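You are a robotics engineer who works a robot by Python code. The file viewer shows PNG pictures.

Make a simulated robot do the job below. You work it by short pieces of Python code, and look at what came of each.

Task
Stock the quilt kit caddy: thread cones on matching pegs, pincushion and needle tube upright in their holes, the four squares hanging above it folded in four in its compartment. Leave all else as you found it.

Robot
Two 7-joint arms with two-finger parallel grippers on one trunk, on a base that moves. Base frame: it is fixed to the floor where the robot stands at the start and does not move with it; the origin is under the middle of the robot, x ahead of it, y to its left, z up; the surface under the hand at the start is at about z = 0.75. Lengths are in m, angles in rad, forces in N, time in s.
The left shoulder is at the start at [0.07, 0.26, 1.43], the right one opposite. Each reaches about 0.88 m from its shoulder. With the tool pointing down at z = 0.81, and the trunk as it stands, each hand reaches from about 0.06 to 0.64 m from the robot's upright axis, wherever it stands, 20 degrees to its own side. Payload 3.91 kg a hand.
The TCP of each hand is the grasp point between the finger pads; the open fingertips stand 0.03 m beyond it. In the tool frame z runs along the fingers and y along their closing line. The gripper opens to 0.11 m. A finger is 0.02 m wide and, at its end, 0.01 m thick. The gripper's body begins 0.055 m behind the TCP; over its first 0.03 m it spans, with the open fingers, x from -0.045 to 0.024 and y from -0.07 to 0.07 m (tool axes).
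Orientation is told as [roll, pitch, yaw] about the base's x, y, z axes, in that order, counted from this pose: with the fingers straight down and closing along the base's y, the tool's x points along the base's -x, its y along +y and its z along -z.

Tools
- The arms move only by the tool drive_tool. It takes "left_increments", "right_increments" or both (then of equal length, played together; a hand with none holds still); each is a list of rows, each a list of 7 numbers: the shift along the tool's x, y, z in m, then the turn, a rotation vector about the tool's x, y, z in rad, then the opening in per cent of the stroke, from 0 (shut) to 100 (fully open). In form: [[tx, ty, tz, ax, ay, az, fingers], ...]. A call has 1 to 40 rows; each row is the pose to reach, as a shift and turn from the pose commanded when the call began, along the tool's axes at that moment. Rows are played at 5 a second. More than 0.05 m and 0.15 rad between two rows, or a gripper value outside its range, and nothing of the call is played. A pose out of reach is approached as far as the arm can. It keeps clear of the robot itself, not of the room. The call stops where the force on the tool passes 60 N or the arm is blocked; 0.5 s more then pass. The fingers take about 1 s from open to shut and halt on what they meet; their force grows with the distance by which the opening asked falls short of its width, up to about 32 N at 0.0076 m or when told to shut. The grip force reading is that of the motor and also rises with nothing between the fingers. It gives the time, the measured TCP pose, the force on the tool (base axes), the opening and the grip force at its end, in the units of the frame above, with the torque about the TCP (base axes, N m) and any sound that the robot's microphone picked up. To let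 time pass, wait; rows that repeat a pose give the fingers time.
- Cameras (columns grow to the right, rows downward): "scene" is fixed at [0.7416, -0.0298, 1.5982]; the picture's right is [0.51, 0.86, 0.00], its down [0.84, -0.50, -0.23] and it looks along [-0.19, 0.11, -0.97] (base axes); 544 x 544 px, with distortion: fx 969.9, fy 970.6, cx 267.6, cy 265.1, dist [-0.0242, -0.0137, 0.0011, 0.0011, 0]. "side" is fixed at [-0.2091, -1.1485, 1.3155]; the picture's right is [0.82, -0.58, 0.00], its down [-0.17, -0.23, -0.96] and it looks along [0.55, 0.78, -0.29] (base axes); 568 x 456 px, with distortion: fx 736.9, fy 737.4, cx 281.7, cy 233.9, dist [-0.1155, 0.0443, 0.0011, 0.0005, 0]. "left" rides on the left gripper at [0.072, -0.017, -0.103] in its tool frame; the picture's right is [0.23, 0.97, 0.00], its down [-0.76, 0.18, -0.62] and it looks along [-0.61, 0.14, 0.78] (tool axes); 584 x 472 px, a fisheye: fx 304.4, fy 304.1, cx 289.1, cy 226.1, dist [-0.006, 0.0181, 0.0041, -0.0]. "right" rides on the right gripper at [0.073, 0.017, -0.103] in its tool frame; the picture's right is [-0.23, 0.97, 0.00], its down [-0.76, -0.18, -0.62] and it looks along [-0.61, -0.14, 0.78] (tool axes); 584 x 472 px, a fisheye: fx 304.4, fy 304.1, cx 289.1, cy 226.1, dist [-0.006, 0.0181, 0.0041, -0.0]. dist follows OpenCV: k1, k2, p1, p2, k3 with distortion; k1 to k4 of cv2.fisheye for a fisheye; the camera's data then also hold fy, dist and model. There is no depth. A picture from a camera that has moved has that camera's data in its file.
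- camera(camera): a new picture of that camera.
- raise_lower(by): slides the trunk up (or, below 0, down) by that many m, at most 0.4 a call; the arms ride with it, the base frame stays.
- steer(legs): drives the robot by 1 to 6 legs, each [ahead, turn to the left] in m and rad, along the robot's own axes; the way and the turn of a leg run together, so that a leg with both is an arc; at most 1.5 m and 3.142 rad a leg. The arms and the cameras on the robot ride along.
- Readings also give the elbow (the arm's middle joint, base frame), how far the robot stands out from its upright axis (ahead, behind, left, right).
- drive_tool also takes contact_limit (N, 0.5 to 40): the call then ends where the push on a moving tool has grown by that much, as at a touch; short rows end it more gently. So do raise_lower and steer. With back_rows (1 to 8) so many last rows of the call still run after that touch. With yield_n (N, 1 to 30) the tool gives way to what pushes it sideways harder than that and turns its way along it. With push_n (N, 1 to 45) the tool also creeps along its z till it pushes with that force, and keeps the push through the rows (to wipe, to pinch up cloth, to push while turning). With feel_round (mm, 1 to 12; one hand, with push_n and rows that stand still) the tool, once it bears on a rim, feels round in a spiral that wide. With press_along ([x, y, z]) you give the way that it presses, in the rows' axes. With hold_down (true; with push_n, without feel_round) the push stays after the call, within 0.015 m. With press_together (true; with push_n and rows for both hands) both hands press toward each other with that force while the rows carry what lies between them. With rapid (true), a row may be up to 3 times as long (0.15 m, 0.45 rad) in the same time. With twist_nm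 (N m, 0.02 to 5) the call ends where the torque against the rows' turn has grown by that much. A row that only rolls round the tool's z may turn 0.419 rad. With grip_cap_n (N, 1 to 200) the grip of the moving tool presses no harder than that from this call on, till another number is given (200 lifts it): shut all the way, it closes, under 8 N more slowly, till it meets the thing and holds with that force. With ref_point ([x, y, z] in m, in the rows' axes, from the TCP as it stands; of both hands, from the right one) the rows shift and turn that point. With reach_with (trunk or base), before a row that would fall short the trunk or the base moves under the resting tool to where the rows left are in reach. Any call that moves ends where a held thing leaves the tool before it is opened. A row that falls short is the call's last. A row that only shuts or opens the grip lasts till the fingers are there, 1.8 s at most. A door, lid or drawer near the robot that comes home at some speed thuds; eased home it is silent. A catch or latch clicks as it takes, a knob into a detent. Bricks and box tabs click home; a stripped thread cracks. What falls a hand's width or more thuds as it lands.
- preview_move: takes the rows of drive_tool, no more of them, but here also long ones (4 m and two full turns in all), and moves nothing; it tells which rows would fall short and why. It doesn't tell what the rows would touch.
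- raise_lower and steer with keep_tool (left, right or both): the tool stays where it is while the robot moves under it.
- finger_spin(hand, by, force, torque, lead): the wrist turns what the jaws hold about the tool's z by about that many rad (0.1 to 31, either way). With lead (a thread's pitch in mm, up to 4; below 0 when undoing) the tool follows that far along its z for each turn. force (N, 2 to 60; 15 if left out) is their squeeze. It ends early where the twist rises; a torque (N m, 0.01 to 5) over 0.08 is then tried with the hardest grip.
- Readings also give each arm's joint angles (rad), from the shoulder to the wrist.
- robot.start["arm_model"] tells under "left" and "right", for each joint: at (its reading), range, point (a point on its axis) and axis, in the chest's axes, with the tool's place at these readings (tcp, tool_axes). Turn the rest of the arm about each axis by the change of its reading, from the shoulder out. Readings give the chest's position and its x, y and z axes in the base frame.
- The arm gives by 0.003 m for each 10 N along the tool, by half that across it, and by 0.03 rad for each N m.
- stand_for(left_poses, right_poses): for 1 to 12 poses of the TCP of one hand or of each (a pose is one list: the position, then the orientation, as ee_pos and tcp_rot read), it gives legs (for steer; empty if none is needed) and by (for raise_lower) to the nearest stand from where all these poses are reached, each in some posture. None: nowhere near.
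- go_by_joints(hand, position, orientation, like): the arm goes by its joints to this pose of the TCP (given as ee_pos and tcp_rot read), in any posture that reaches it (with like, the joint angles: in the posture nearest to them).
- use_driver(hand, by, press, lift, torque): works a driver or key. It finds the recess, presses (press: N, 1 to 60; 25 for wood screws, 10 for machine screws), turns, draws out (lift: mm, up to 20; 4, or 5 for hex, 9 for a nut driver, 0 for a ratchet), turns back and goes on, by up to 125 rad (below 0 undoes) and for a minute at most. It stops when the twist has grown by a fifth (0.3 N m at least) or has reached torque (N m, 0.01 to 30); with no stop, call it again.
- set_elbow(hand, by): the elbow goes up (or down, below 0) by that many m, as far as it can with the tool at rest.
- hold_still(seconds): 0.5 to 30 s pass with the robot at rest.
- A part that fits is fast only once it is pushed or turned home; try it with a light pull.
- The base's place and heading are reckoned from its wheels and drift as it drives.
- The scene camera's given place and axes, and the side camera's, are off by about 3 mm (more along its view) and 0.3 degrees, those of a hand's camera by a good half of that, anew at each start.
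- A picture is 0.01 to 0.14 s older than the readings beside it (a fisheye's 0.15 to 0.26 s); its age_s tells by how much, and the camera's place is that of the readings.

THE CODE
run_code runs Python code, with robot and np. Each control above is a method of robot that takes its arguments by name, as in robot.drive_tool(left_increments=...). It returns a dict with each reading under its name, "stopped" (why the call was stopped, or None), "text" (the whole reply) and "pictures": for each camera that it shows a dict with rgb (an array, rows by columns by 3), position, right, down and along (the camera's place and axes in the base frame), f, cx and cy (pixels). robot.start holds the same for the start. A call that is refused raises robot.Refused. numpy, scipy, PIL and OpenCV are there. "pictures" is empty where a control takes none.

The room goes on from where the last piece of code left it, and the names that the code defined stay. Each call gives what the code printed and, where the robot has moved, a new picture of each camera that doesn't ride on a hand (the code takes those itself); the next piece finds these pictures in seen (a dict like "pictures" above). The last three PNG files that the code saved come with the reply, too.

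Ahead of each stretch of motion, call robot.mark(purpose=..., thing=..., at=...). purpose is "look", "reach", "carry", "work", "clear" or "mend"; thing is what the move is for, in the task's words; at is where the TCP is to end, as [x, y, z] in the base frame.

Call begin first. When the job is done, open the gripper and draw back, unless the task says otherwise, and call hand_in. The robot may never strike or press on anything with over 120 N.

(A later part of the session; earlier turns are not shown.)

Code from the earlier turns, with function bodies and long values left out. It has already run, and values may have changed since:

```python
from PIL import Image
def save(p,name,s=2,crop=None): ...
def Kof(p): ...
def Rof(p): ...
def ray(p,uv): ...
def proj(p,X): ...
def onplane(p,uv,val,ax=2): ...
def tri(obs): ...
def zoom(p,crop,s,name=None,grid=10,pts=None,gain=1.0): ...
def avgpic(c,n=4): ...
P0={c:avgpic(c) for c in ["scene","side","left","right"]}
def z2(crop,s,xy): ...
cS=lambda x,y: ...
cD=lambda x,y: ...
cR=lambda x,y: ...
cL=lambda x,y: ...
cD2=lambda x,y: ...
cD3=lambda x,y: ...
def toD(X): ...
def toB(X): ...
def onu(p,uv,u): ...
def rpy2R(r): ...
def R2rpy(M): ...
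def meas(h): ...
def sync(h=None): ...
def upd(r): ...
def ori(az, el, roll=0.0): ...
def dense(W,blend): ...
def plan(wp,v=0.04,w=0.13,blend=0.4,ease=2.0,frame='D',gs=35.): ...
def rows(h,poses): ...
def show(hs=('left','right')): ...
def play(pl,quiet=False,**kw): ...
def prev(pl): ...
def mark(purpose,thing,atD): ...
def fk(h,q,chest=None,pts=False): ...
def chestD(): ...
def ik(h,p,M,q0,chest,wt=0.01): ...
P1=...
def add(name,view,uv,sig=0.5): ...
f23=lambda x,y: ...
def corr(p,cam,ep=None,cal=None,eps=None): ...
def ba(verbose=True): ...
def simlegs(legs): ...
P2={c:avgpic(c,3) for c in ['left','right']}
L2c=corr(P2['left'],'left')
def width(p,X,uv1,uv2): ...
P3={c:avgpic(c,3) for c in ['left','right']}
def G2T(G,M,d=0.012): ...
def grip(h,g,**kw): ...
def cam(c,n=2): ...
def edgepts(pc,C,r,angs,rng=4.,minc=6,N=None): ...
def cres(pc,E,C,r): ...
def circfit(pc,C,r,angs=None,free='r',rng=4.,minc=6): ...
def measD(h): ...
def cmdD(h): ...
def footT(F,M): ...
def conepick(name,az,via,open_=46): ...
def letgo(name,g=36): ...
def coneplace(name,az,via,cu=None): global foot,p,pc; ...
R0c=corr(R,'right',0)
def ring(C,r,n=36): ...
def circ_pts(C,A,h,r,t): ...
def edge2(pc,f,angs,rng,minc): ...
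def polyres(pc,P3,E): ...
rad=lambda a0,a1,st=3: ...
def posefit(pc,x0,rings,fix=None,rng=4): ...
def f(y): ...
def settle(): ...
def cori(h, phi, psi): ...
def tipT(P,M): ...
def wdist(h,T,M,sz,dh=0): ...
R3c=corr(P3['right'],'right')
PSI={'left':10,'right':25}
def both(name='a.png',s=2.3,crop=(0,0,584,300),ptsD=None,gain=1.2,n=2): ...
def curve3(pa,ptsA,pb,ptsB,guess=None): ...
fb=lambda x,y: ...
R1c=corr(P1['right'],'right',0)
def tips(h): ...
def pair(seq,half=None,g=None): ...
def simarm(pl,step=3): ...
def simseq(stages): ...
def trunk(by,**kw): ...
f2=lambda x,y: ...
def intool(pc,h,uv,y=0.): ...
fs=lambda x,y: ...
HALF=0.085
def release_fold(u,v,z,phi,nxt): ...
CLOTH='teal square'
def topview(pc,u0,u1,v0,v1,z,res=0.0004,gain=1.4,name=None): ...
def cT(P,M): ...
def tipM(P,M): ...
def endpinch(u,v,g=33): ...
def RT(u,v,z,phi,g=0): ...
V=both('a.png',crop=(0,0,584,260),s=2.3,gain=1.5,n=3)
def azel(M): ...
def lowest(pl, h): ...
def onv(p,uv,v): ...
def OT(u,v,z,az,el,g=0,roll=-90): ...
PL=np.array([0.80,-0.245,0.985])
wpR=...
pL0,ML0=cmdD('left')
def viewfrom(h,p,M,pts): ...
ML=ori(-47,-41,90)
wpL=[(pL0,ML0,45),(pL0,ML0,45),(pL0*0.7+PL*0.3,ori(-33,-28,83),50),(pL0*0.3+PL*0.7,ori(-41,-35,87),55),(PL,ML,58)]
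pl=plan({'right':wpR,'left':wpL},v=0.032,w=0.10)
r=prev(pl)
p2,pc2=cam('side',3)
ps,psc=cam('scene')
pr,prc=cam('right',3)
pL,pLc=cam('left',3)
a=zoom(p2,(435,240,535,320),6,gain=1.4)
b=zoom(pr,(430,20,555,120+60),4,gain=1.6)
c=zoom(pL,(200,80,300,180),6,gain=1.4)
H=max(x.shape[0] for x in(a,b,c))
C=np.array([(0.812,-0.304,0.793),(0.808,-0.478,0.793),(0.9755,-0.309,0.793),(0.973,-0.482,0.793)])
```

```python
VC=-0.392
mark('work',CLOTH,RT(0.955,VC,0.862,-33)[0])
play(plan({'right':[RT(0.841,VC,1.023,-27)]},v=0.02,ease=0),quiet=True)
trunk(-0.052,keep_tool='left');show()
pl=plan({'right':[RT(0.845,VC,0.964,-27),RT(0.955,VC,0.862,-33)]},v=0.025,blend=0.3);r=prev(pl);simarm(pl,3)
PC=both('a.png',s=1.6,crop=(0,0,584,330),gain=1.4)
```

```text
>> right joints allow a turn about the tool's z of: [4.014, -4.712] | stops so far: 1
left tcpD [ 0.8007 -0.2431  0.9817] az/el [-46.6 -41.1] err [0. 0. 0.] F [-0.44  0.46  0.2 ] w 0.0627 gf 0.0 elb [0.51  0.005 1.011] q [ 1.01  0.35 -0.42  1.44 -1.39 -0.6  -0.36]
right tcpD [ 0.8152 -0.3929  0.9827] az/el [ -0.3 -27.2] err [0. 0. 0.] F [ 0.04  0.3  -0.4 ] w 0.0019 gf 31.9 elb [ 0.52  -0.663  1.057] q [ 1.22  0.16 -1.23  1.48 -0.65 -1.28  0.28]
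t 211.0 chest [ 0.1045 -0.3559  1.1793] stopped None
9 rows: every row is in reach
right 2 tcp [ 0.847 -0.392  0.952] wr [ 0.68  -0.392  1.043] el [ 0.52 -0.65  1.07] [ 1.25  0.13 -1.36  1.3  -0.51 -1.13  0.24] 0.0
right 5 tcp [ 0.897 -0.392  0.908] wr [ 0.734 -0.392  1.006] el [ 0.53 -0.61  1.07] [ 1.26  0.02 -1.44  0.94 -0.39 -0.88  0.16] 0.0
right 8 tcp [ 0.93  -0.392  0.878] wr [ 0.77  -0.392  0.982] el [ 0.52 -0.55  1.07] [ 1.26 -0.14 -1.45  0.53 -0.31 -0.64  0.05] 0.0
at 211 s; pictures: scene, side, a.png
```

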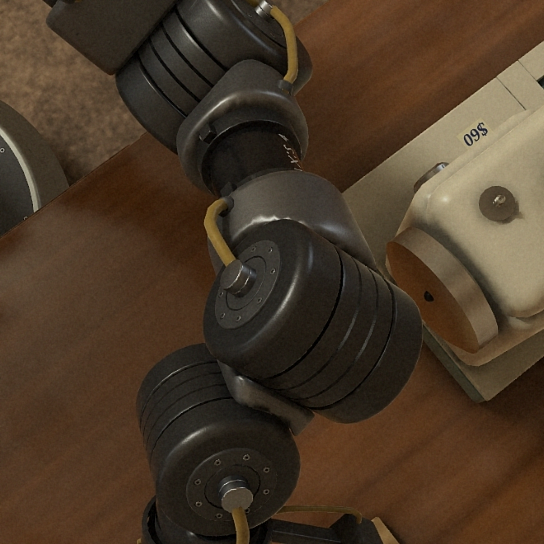

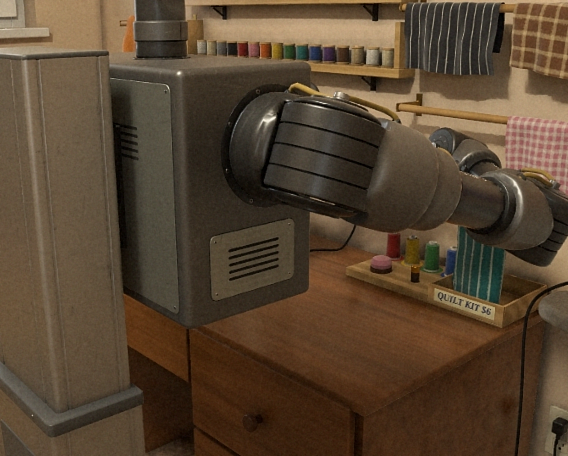

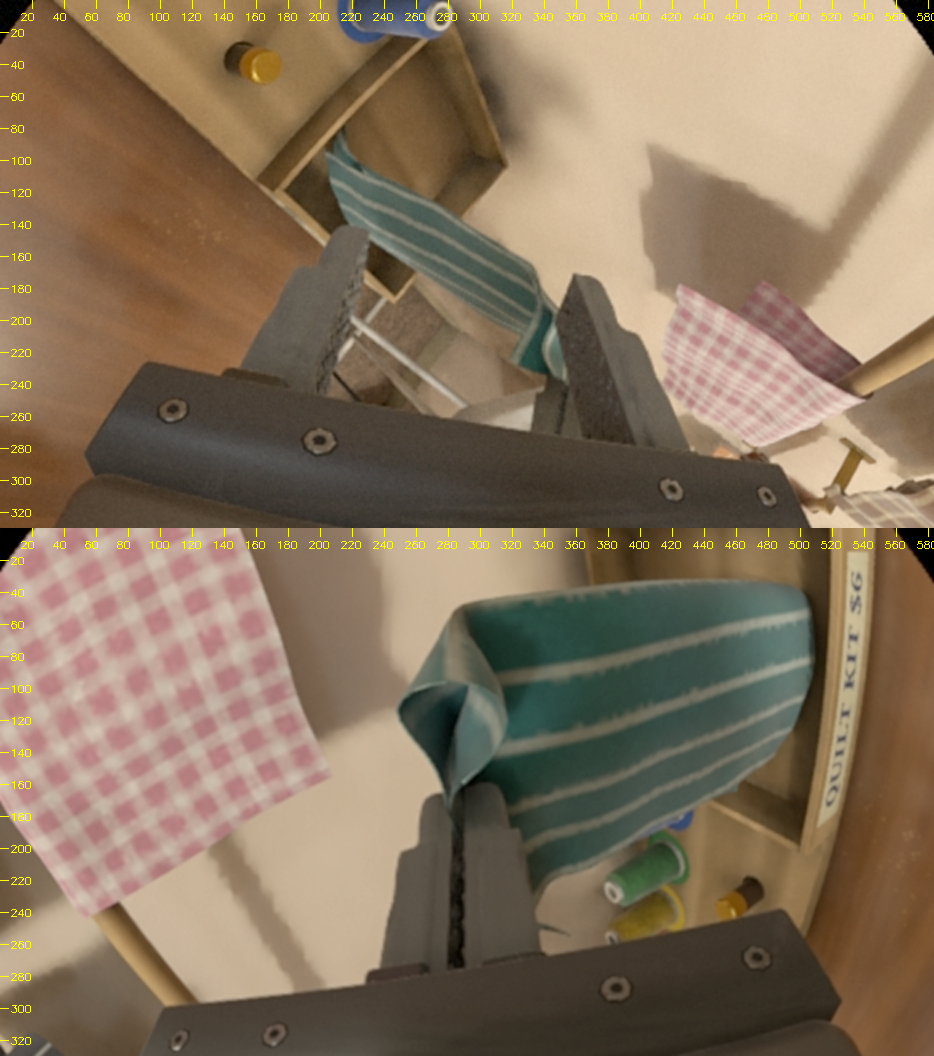

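```python
pl=plan({'right':[RT(0.843,VC,0.964,-27),RT(0.868,VC,0.951,-28),RT(0.925,VC,0.895,-31)]},v=0.02,blend=0.4);r=prev(pl);assert 'every row' in r['text']
play(pl);settle()
PC=both('a.png',s=1.6,crop=(0,0,584,330),gain=1.4)
p2,pc2=cam('side',2);zoom(p2,(420,220,568,330),6,'b.png',gain=1.4);
```

```text
8 rows: every row is in reach
>> right joints allow a turn about the tool's z of: [2.967, -4.363] | stops so far: 1
right tcpD [ 0.8996 -0.3919  0.9104] az/el [ -0.  -31.2] err [ 0.3  0.1 -0.1] F [-0.14  0.42 -0.3 ] w 0.0019 gf 32.2 elb [ 0.527 -0.608  1.07 ] q [ 1.27  0.01 -1.43  0.93 -0.39 -0.87  0.15]
t 213.4 chest [ 0.1047 -0.3555  1.1793] stopped None
at 214 s; pictures: scene, side, a.png, b.png
```

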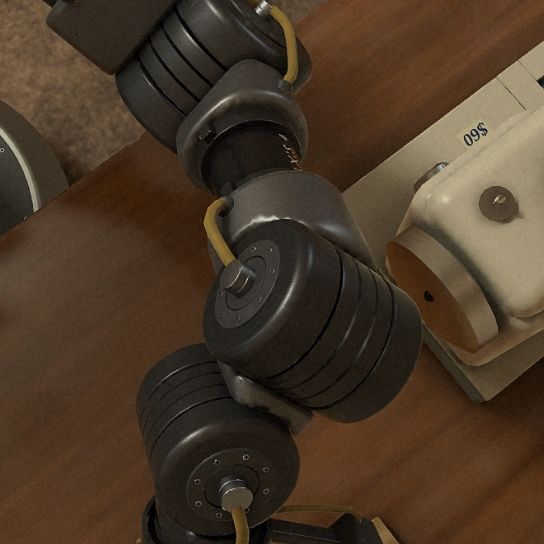

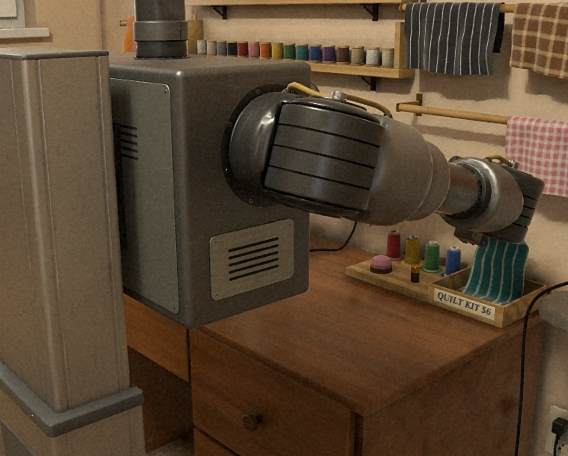

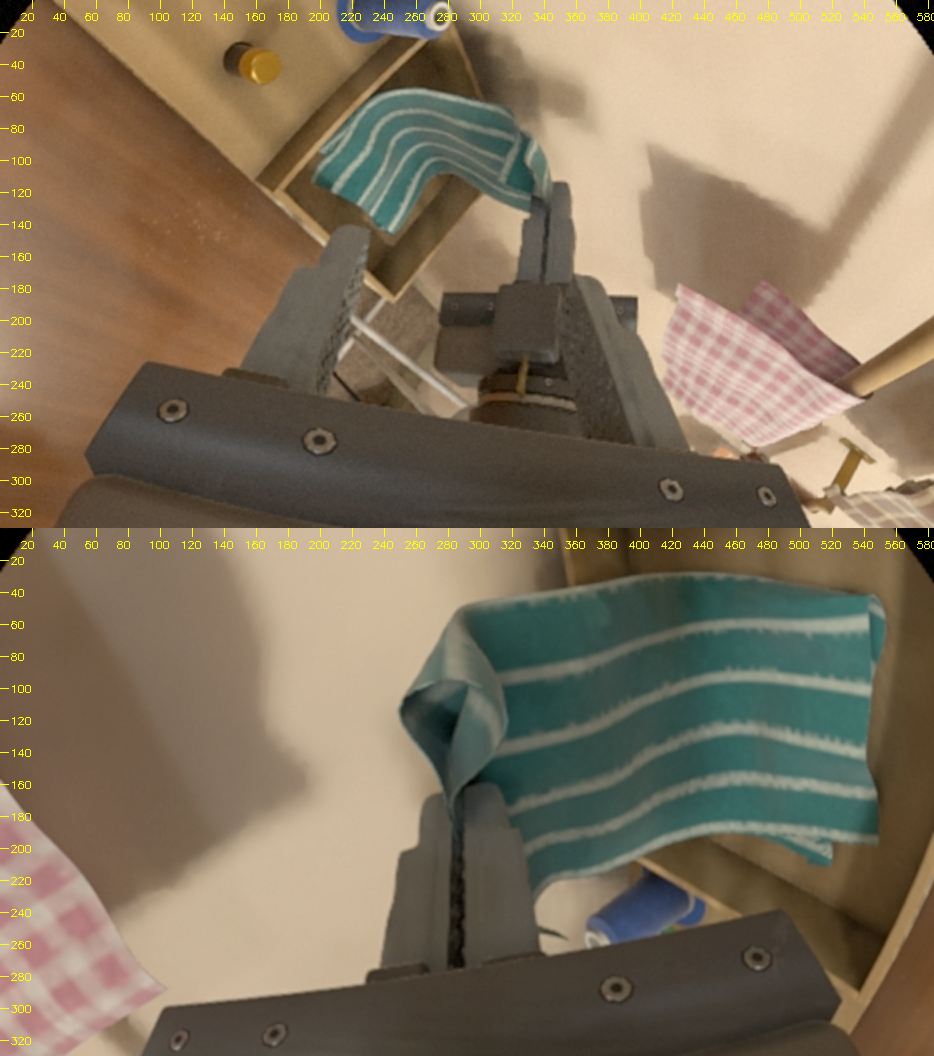

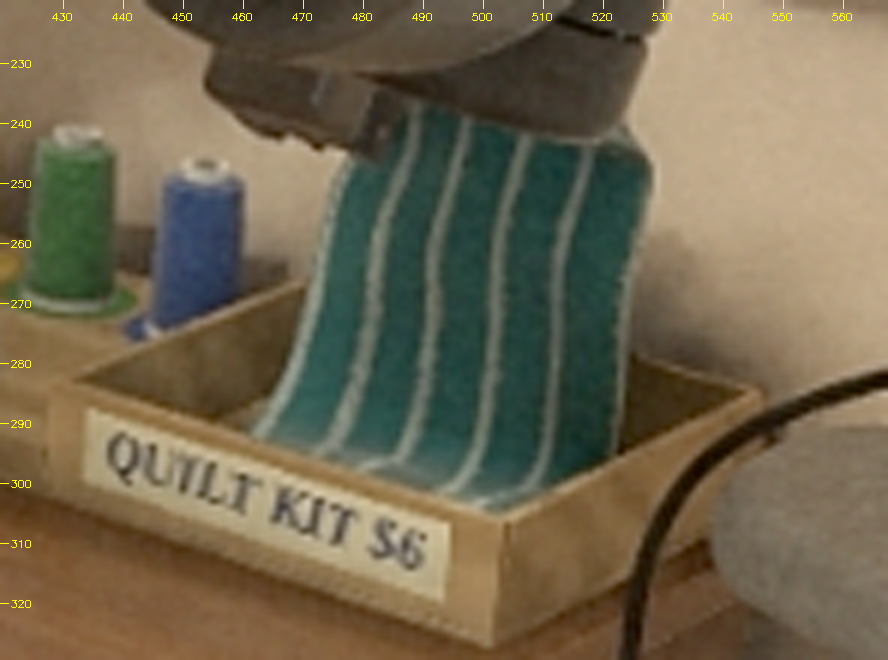

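```python
for obs in[[(PC['right'],(548.5,196.5)),(PC['left'],(194,113))],[(PC['right'],(548,43)),(PC['left'],(245,146))]]:
    X,e=tri(obs);print(toD(X).round(4),e)
a=topview(PC['right'],0.79,0.99,-0.50,-0.29,0.762,res=0.0003)
b=topview(PC['left'],0.79,0.99,-0.50,-0.29,0.762,res=0.0003)
Image.fromarray(np.hstack([a,b])).save('a.png')
zoom(PC['right'],(250,60,350,200),6,'b.png',gain=1.5);
```

```text
[ 0.8372 -0.3517  0.7578] [array([-1.8, -0.7]), array([-0.9,  0.8])]
[ 0.8519 -0.4467  0.7703] [array([-4.9, -0.8]), array([-1.5,  1.2])]
at 214 s; pictures: a.png, b.png
```

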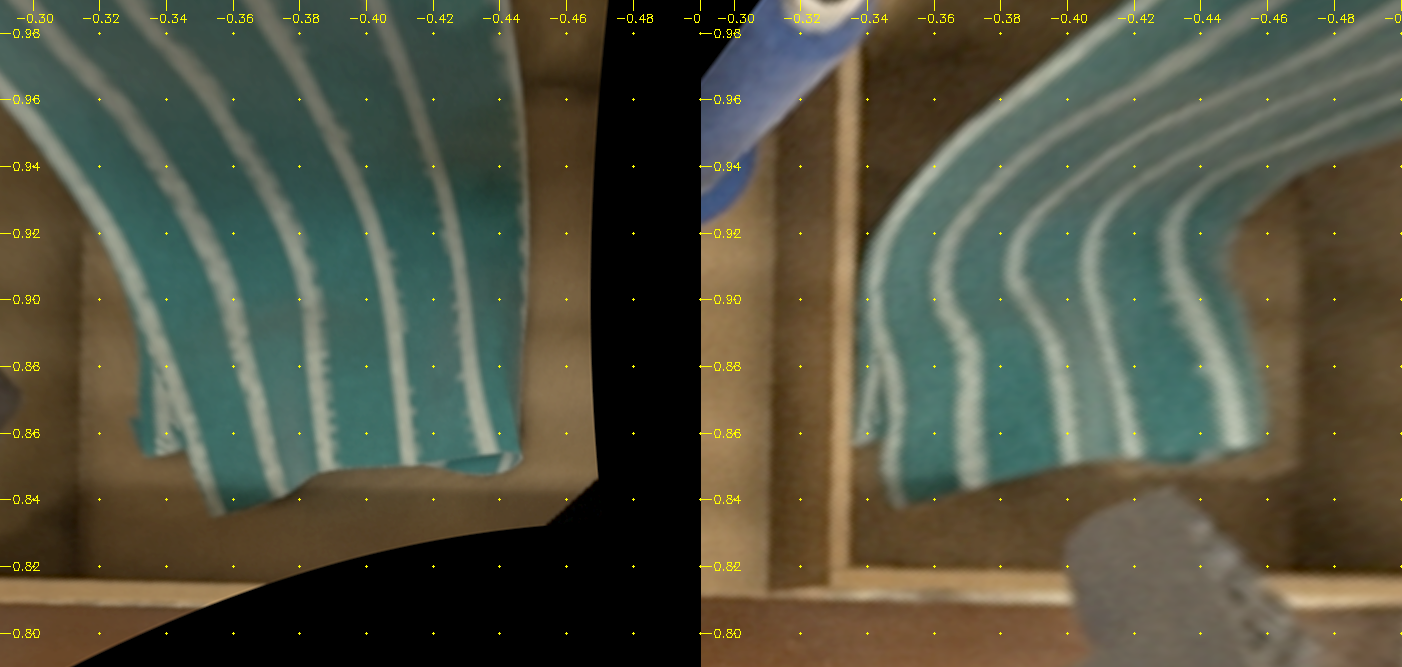

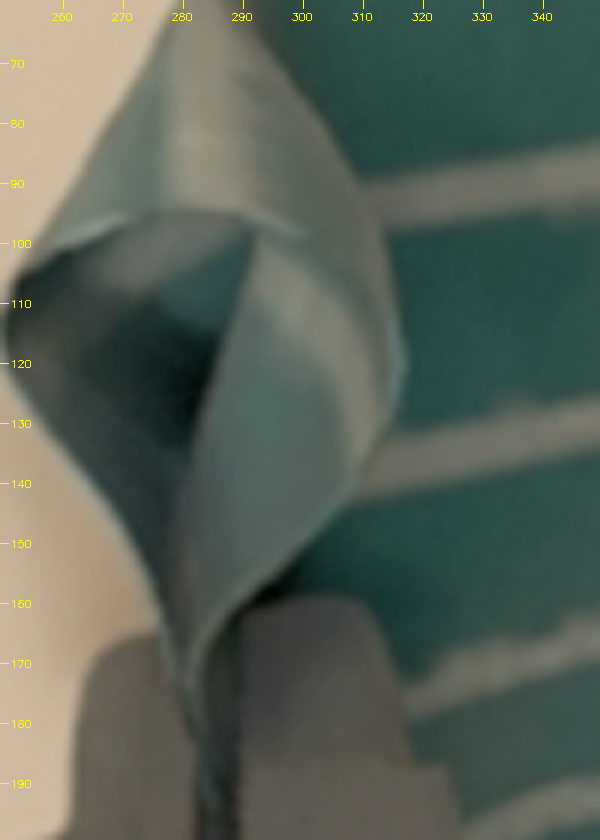

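```python
pl=plan({'right':[RT(0.938,VC,0.862,-36),RT(0.908,VC,0.815,-44),RT(0.869,VC,0.782,-49)]},v=0.022,blend=0.45);r=prev(pl);assert 'every row' in r['text']
mark('work',CLOTH,RT(0.869,VC,0.782,-49)[0])
play(pl);settle()
PC=both('a.png',s=2.6,crop=(130,0,450,230),gain=1.5)
```

```text
8 rows: every row is in reach
>> right joints allow a turn about the tool's z of: [2.967, -4.363] | stops so far: 1
right tcpD [ 0.8498 -0.3921  0.8044] az/el [  0.1 -49. ] err [ 0.5 -0.1 -0.2] F [-0.06  0.31 -0.3 ] w 0.0019 gf 31.7 elb [ 0.514 -0.586  1.035] q [ 1.16 -0.04 -1.32  0.78 -0.64 -0.81  0.2 ]
t 216.1 chest [ 0.1047 -0.3557  1.1785] stopped None
at 217 s; pictures: scene, side, a.png
```

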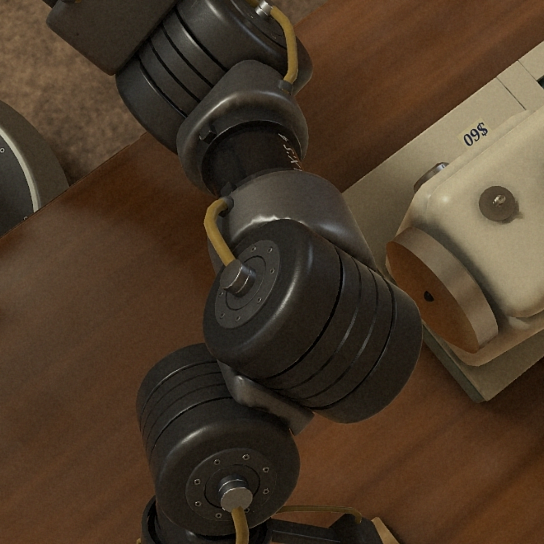

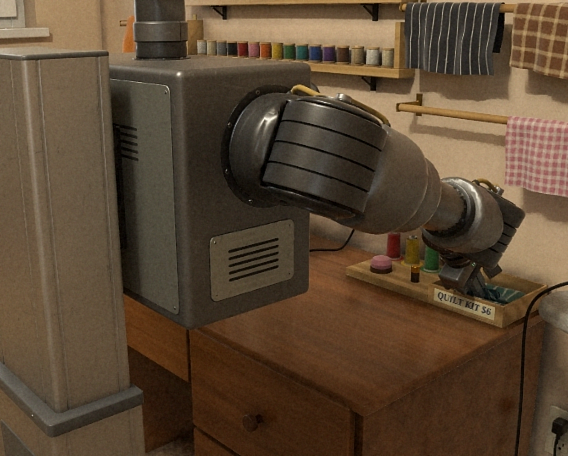

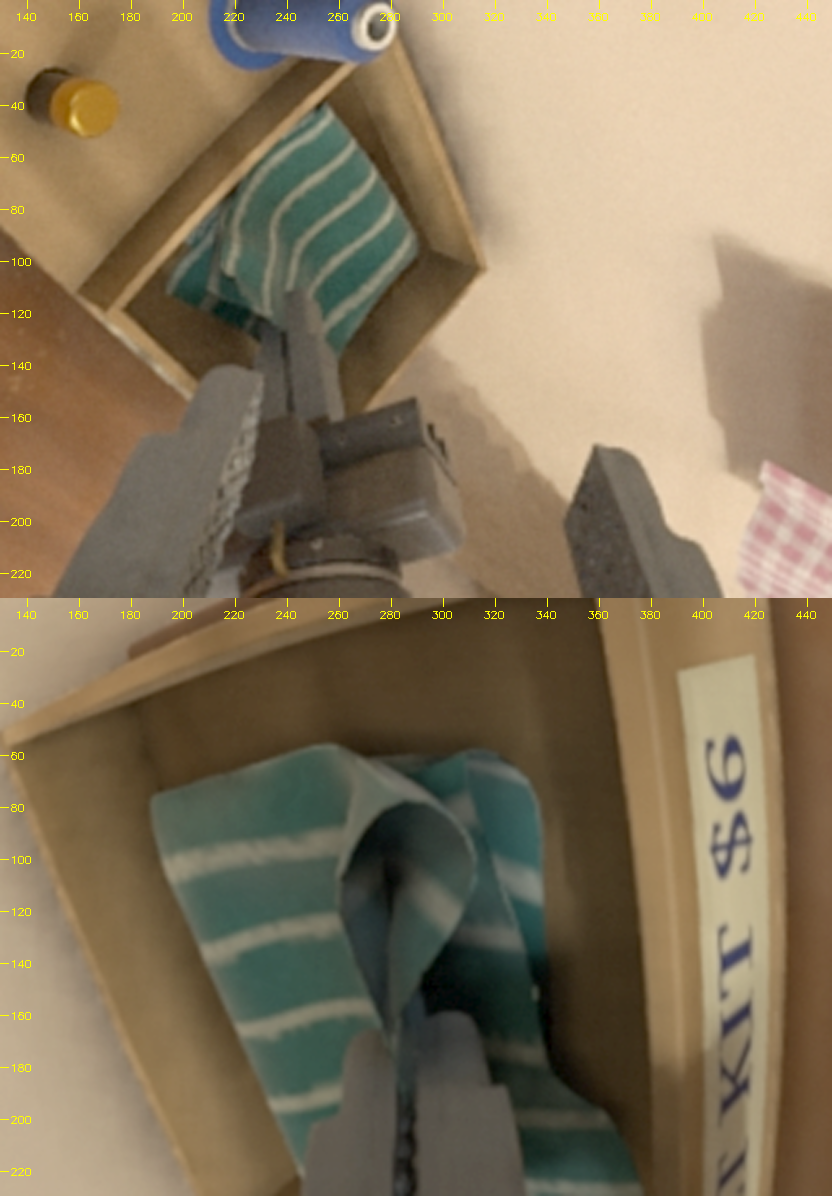

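```python
for n in['Dc','R1c','L2c','P2','P3']:
    o=globals()[n];print(n,type(o),list(o.keys())[:12])
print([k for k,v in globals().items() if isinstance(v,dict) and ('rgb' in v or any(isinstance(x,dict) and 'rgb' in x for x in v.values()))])
ims=[]
for o in[R1c,L2c]+[P2[h] for h in P2]+[P3[h] for h in P3]:
    ims.append(o['rgb'][:330]);print(toD(o['position']).round(2))
Image.fromarray(np.vstack([np.hstack(ims[i:i+2]) for i in range(0,len(ims)-1,2)])).save('a.png')
```

```text
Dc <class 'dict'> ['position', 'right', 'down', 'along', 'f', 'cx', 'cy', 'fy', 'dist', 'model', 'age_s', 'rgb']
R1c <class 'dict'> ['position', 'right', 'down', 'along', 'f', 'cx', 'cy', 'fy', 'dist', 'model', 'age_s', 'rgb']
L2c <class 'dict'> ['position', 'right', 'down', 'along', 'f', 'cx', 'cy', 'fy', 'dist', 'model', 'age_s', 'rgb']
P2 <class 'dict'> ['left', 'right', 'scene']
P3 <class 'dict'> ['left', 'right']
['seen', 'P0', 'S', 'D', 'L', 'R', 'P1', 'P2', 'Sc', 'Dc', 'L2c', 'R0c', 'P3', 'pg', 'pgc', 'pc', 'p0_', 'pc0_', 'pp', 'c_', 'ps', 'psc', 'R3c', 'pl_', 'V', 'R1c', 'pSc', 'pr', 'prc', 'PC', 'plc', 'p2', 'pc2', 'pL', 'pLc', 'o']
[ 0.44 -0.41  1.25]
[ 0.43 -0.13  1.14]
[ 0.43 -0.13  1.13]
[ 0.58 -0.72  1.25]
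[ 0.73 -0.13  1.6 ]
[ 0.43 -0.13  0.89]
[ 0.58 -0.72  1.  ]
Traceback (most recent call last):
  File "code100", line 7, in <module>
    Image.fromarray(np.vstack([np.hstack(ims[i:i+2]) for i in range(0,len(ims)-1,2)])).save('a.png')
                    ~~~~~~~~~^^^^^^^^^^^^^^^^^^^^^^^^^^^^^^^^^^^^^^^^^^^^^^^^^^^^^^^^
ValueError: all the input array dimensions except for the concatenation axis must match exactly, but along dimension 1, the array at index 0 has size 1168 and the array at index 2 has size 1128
at 217 s; pictures: none, as the robot has not moved
```

```python
ims=[]
for o in[L2c,P2['right'],P3['left'],P3['right'],R0c,R1c]:
    ims.append(zoom(o,(0,0,584,330),1.4,grid=40,gain=1.3));print(toD(o['position']).round(2))
Image.fromarray(np.vstack([np.hstack(ims[i:i+2]) for i in range(0,len(ims)-1,2)])).save('a.png')
```

```text
[ 0.43 -0.13  1.14]
[ 0.58 -0.72  1.25]
[ 0.43 -0.13  0.89]
[ 0.58 -0.72  1.  ]
[ 0.5  -0.32  1.08]
[ 0.44 -0.41  1.25]
at 217 s; pictures: a.png
```

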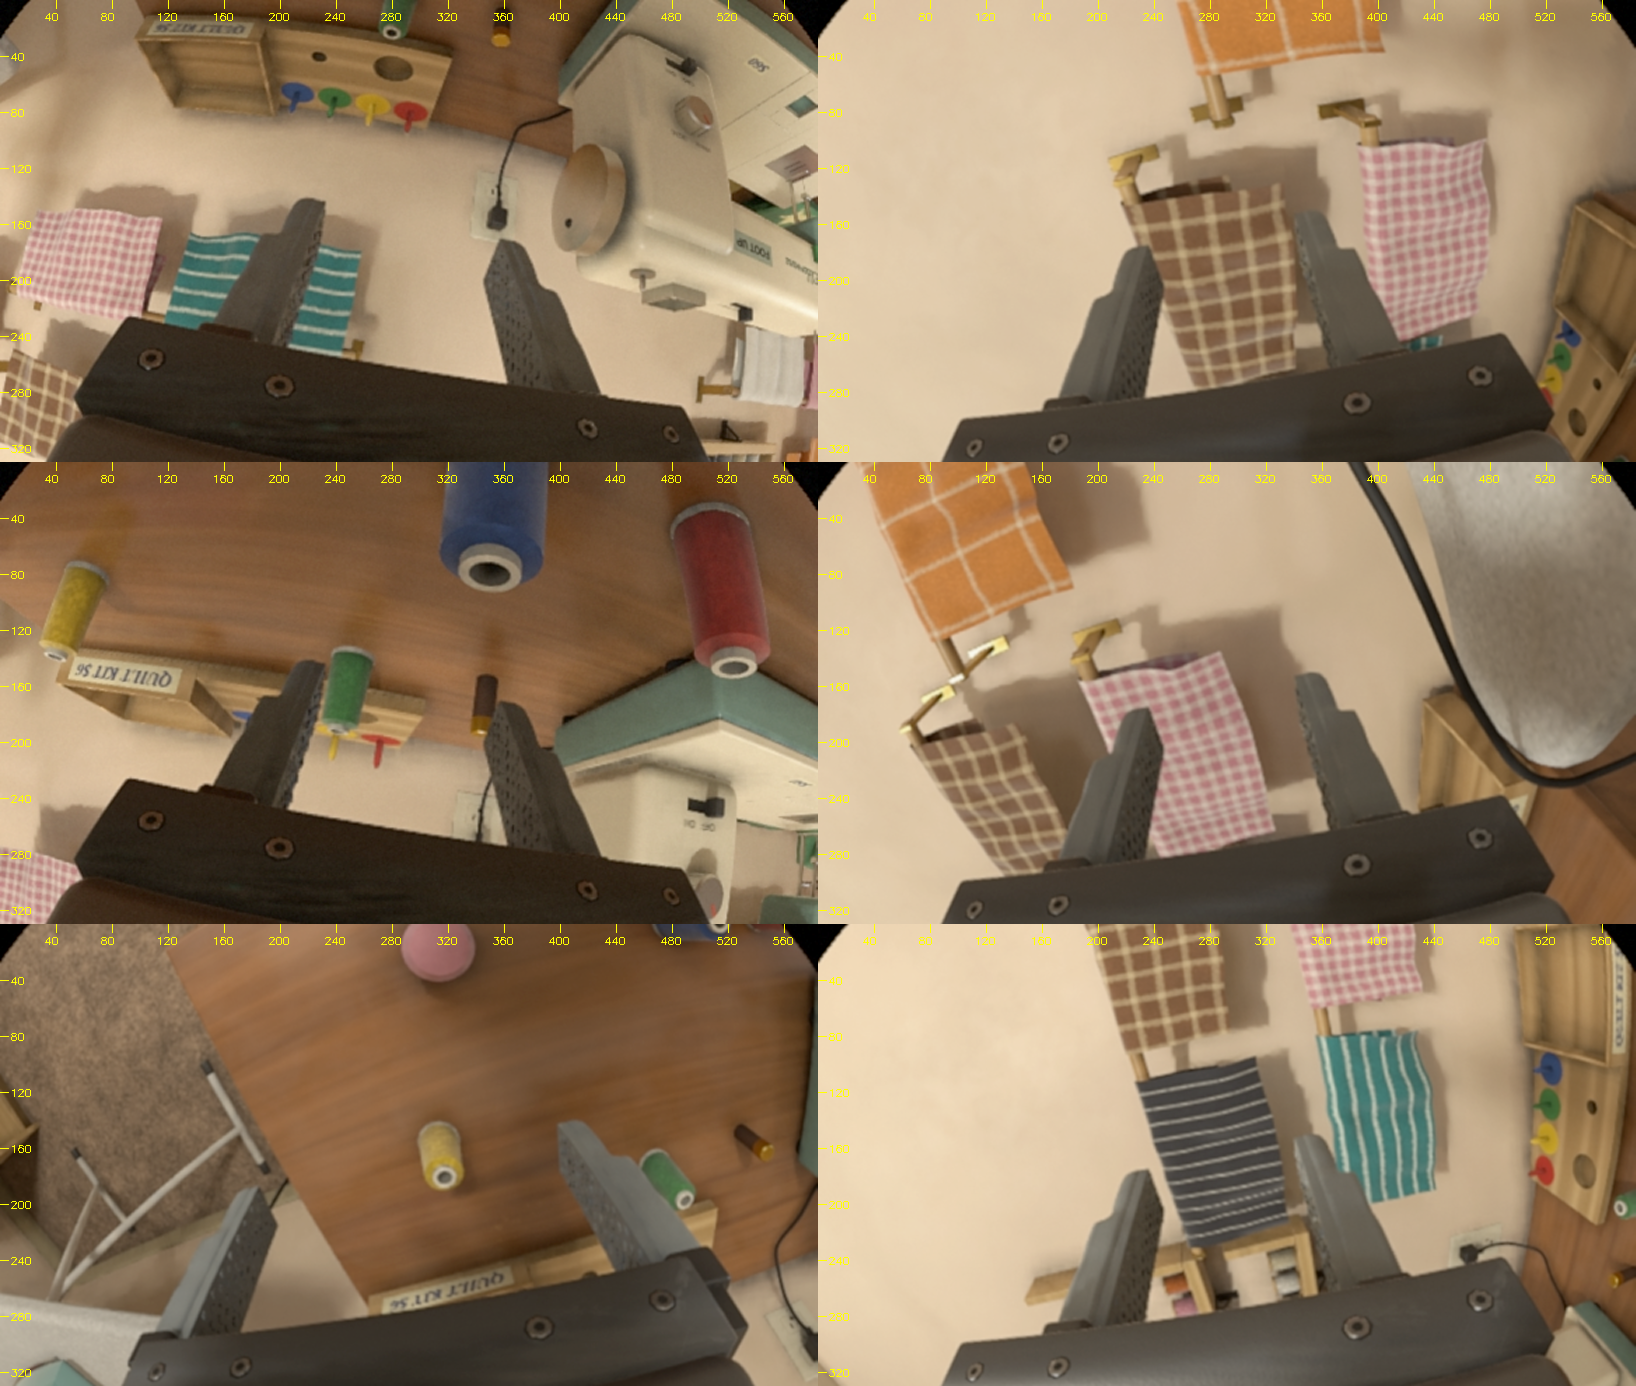

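```python
print(PSI,HALF)
cordR=np.array([(553,470),(1358-818,463-462),(1400-818,545-462),(1440-818,640-462),(1475-818,715-462),(1510-818,762-462),(1560-818,783-462),(1600-818,775-462),(1635-818,758-462)])[1:]/1.4
for px in[(568,283.5),(556,285),(545,290),(535,299),(528,312),(525,327)]:
    best=None
    for i in range(len(cordR)-1):
        for t in np.linspace(0,1,15):
            X,e=tri([(pc2,px),(P3['right'],cordR[i]*(1-t)+cordR[i+1]*t)]);s=np.abs(e).sum()
            if best is None or s<best[0]: best=(s,toD(X).round(3))
    print(px,best)
for z in(0.87,0.89,0.91): print(z,[toD(onplane(P3['right'],c,z)).round(3)[:2] for c in cordR[:5]])
```

```text
{'left': 10, 'right': 25} 0.085
(568, 283.5) (np.float64(1.0), array([ 0.733, -0.629,  0.899]))
(556, 285) (np.float64(0.0), array([ 0.632, -0.655,  0.93 ]))
(545, 290) (np.float64(0.2), array([ 0.678, -0.617,  0.899]))
(535, 299) (np.float64(0.2), array([ 0.701, -0.59 ,  0.87 ]))
(528, 312) (np.float64(0.0), array([ 0.947, -0.46 ,  0.735]))
(525, 327) (np.float64(0.30000000000000004), array([ 0.693, -0.583,  0.82 ]))
0.87 [array([ 0.901, -0.737]), array([ 0.85 , -0.676]), array([ 0.802, -0.622]), array([ 0.76 , -0.591]), array([ 0.722, -0.583])]
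0.89 [array([ 0.852, -0.734]), array([ 0.808, -0.683]), array([ 0.768, -0.636]), array([ 0.732, -0.61 ]), array([ 0.7  , -0.603])]
0.91 [array([ 0.803, -0.732]), array([ 0.767, -0.689]), array([ 0.734, -0.651]), array([ 0.704, -0.629]), array([ 0.678, -0.624])]
at 217 s; pictures: none, as the robot has not moved
```

```python
pL,pLc=cam('left',4)
a=zoom(pL,(180,160,440,300),5,grid=20,gain=1.2)
p2,pc2=cam('side',3);b=zoom(p2,(440,240,568,380),5,grid=10,gain=1.3)
Image.fromarray(np.hstack([a,b])).save('a.png');print(toD(pLc['position']))
for k in['P0','P1','V']:
    o=globals()[k];print(k,[(h,toD(o[h]['position']).round(2)) for h in o] if 'rgb' not in o else toD(o['position']))
```

```text
[ 0.7924 -0.1291  1.0371]
P0 [('scene', array([ 0.73, -0.13,  1.6 ])), ('side', array([-0.36, -1.11,  1.32])), ('left', array([0.47, 0.14, 1.04])), ('right', array([ 0.49, -0.32,  1.08]))]
P1 [('left', array([0.35, 0.2 , 1.13])), ('right', array([ 0.43, -0.41,  1.25])), ('side', array([-0.36, -1.11,  1.32]))]
V [('left', array([ 0.62, -0.06,  0.98])), ('right', array([ 0.62, -0.42,  0.9 ]))]
at 217 s; pictures: a.png
```

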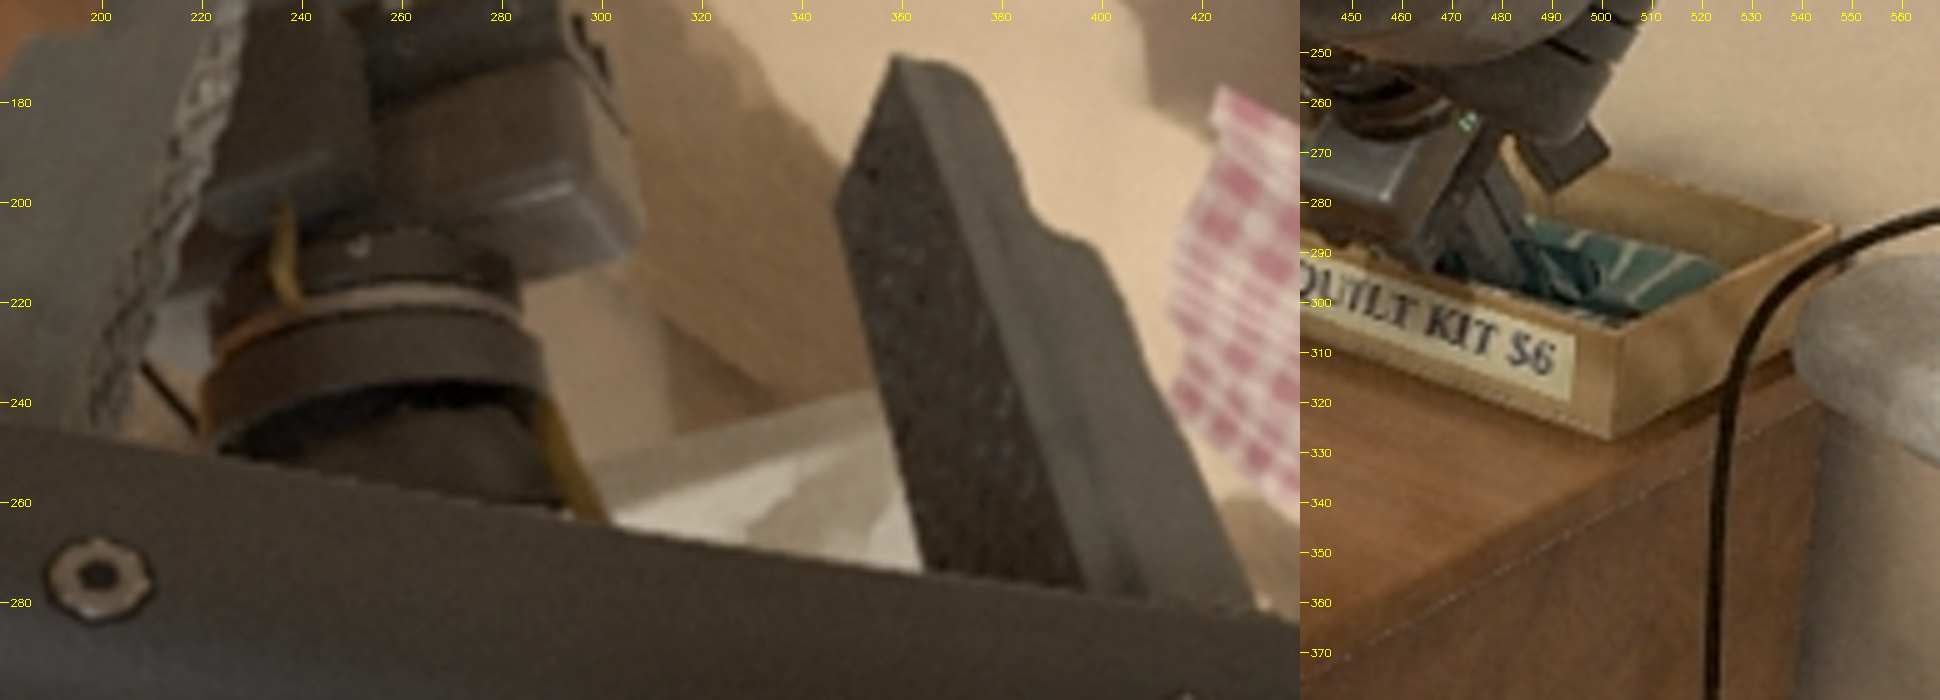

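```python
ims=[]
L_=[V['left'],V['right'],R3c,R0c,P3['right'],P1['right']]
for o in L_:
    ims.append(zoom(o,(0,0,584,472),1.15,grid=40,gain=1.3));print(toD(o['position']).round(2))
Image.fromarray(np.vstack([np.hstack(ims[i:i+3]) for i in range(0,len(ims)-1,3)])).save('a.png')
zoom(P0['side'],(400,150,568,456),3.5,'b.png',grid=20);
```

```text
[ 0.62 -0.06  0.98]
[ 0.62 -0.42  0.9 ]
[ 0.58 -0.72  1.  ]
[ 0.5  -0.32  1.08]
[ 0.58 -0.72  1.  ]
[ 0.43 -0.41  1.25]
at 217 s; pictures: b.png
```

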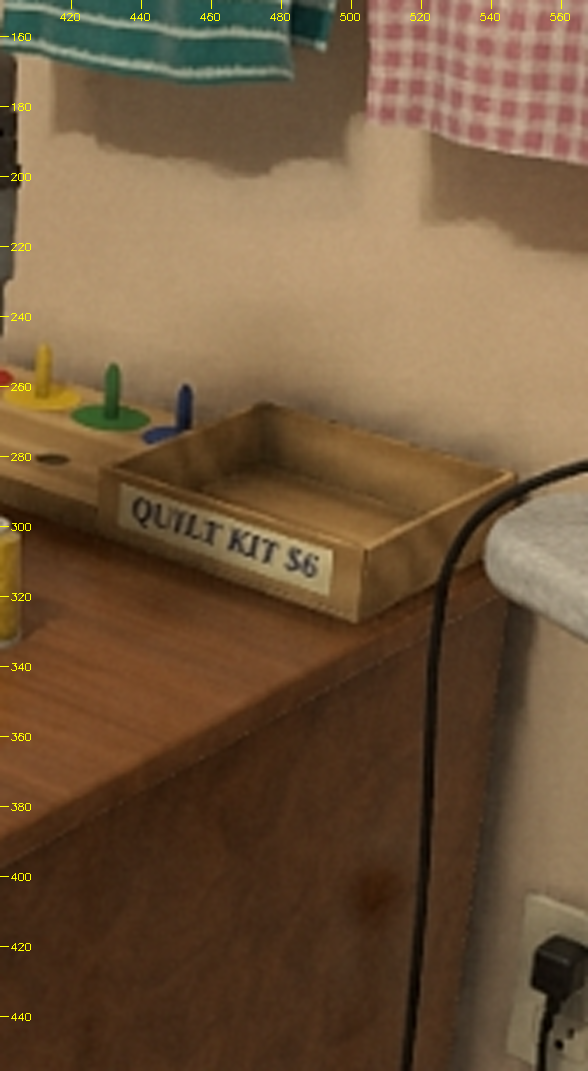

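```python
ims=[zoom(o,(0,0,584,472),1.3,grid=40,gain=1.3) for o in[V['left'],V['right'],R0c,P3['right']]]
Image.fromarray(np.vstack([np.hstack(ims[i:i+2]) for i in range(0,4,2)])).save('a.png')
```

```text
at 217 s; pictures: a.png
```

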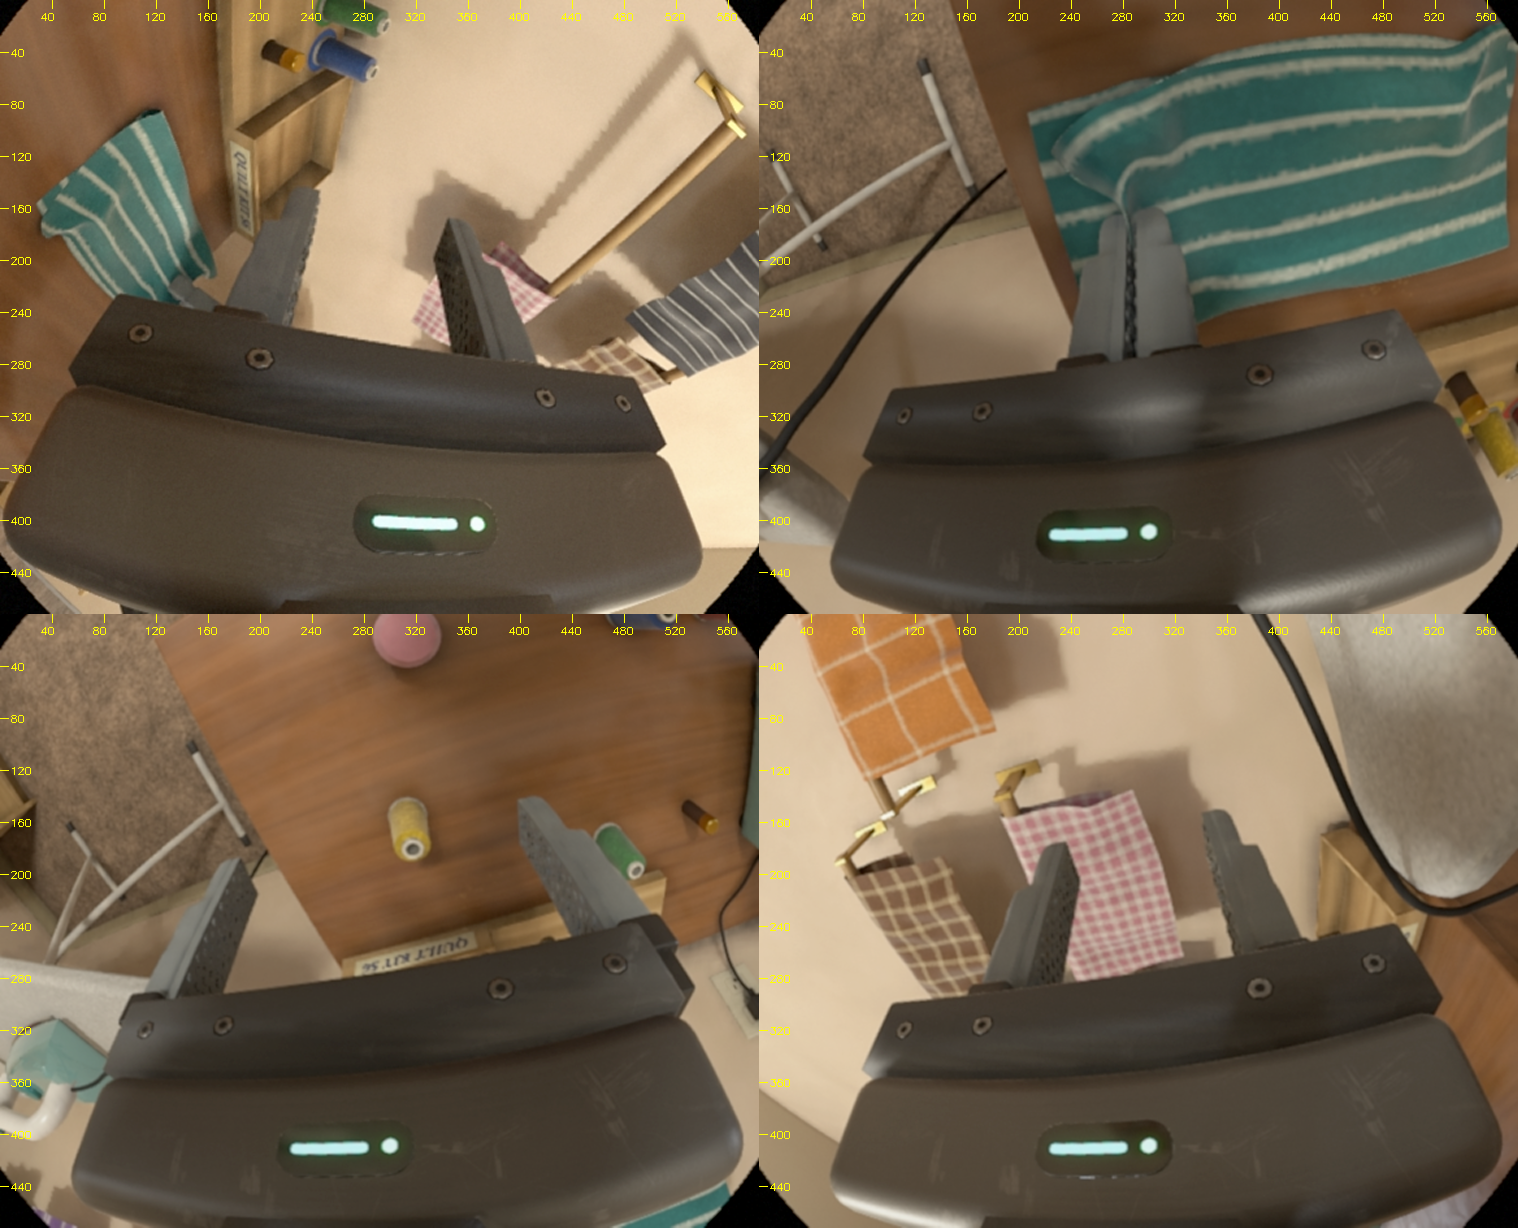

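```python
print(curve3(V['right'],[(190,131),(150,168),(100,222),(55,285),(25,325),(8,350)],pc2,[(568,283),(556,286),(545,290),(535,299),(528,312),(525,327),(523,360),(520,420),(517,455)]).round(3))
cordR=np.array([(1259,614),(1290,670),(1320,735),(1350,800),(1375,853),(1405,893),(1445,912),(1480,905),(1517,888)]);cordR=(cordR-[759,614])/1.3
for px in[(56,366),(70,364),(81,356)]:
    print(px,[toD(onplane(R0c,px,z)).round(3) for z in(0.88,0.92,0.96)])
for px in[(30,312),(8,350),(80,340),(20,395)]: print('iron',px,[toD(onplane(R0c,px,z)).round(3) for z in(0.86,0.92,0.98)])
for z in(0.87,0.89,0.91,0.93): print(z,[toD(onplane(P3['right'],c,z)).round(3)[:2] for c in cordR[:7]])
print(curve3(V['right'],[(55,285),(25,325),(8,350)],P3['right'],cordR).round(3))
```

```text
[[ 0.723 -0.575  0.554  4.2  ]
 [ 0.714 -0.581  0.656  0.2  ]
 [ 0.705 -0.58   0.752  0.7  ]
 [ 0.701 -0.578  0.816  0.1  ]
 [ 0.7   -0.582  0.847  0.3  ]
 [ 0.701 -0.588  0.862  0.2  ]]
(56, 366) [array([ 0.842, -1.033,  0.88 ]), array([ 0.774, -0.891,  0.92 ]), array([ 0.707, -0.749,  0.96 ])]
(70, 364) [array([ 0.833, -0.953,  0.88 ]), array([ 0.767, -0.827,  0.92 ]), array([ 0.702, -0.7  ,  0.96 ])]
(81, 356) [array([ 0.804, -0.866,  0.88 ]), array([ 0.744, -0.757,  0.92 ]), array([ 0.684, -0.648,  0.96 ])]
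iron (30, 312) [array([ 0.681, -0.901,  0.86 ]), array([ 0.632, -0.743,  0.92 ]), array([ 0.584, -0.584,  0.98 ])]
iron (8, 350) [array([ 0.792, -1.274,  0.86 ]), array([ 0.713, -1.015,  0.92 ]), array([ 0.635, -0.755,  0.98 ])]
iron (80, 340) [array([ 0.778, -0.848,  0.86 ]), array([ 0.703, -0.704,  0.92 ]), array([ 0.628, -0.56 ,  0.98 ])]
iron (20, 395) [array([ 1.166, -1.982,  0.86 ]), array([ 0.986, -1.531,  0.92 ]), array([ 0.806, -1.08 ,  0.98 ])]
0.87 [array([ 0.904, -0.738]), array([ 0.861, -0.691]), array([ 0.823, -0.648]), array([ 0.785, -0.613]), array([ 0.753, -0.591]), array([ 0.719, -0.584]), array([ 0.686, -0.596])]
0.89 [array([ 0.854, -0.735]), array([ 0.818, -0.696]), array([ 0.786, -0.659]), array([ 0.753, -0.629]), array([ 0.726, -0.611]), array([ 0.697, -0.605]), array([ 0.669, -0.614])]
0.91 [array([ 0.805, -0.732]), array([ 0.775, -0.7  ]), array([ 0.749, -0.669]), array([ 0.722, -0.645]), array([ 0.699, -0.63 ]), array([ 0.675, -0.625]), array([ 0.652, -0.633])]
0.93 [array([ 0.755, -0.729]), array([ 0.732, -0.704]), array([ 0.711, -0.68 ]), array([ 0.69 , -0.661]), array([ 0.672, -0.649]), array([ 0.654, -0.645]), array([ 0.636, -0.651])]
[[ 0.7   -0.575  0.818  0.   ]
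 [ 0.699 -0.58   0.847  0.2  ]
 [ 0.7   -0.586  0.863  0.1  ]]
at 217 s; pictures: none, as the robot has not moved
```

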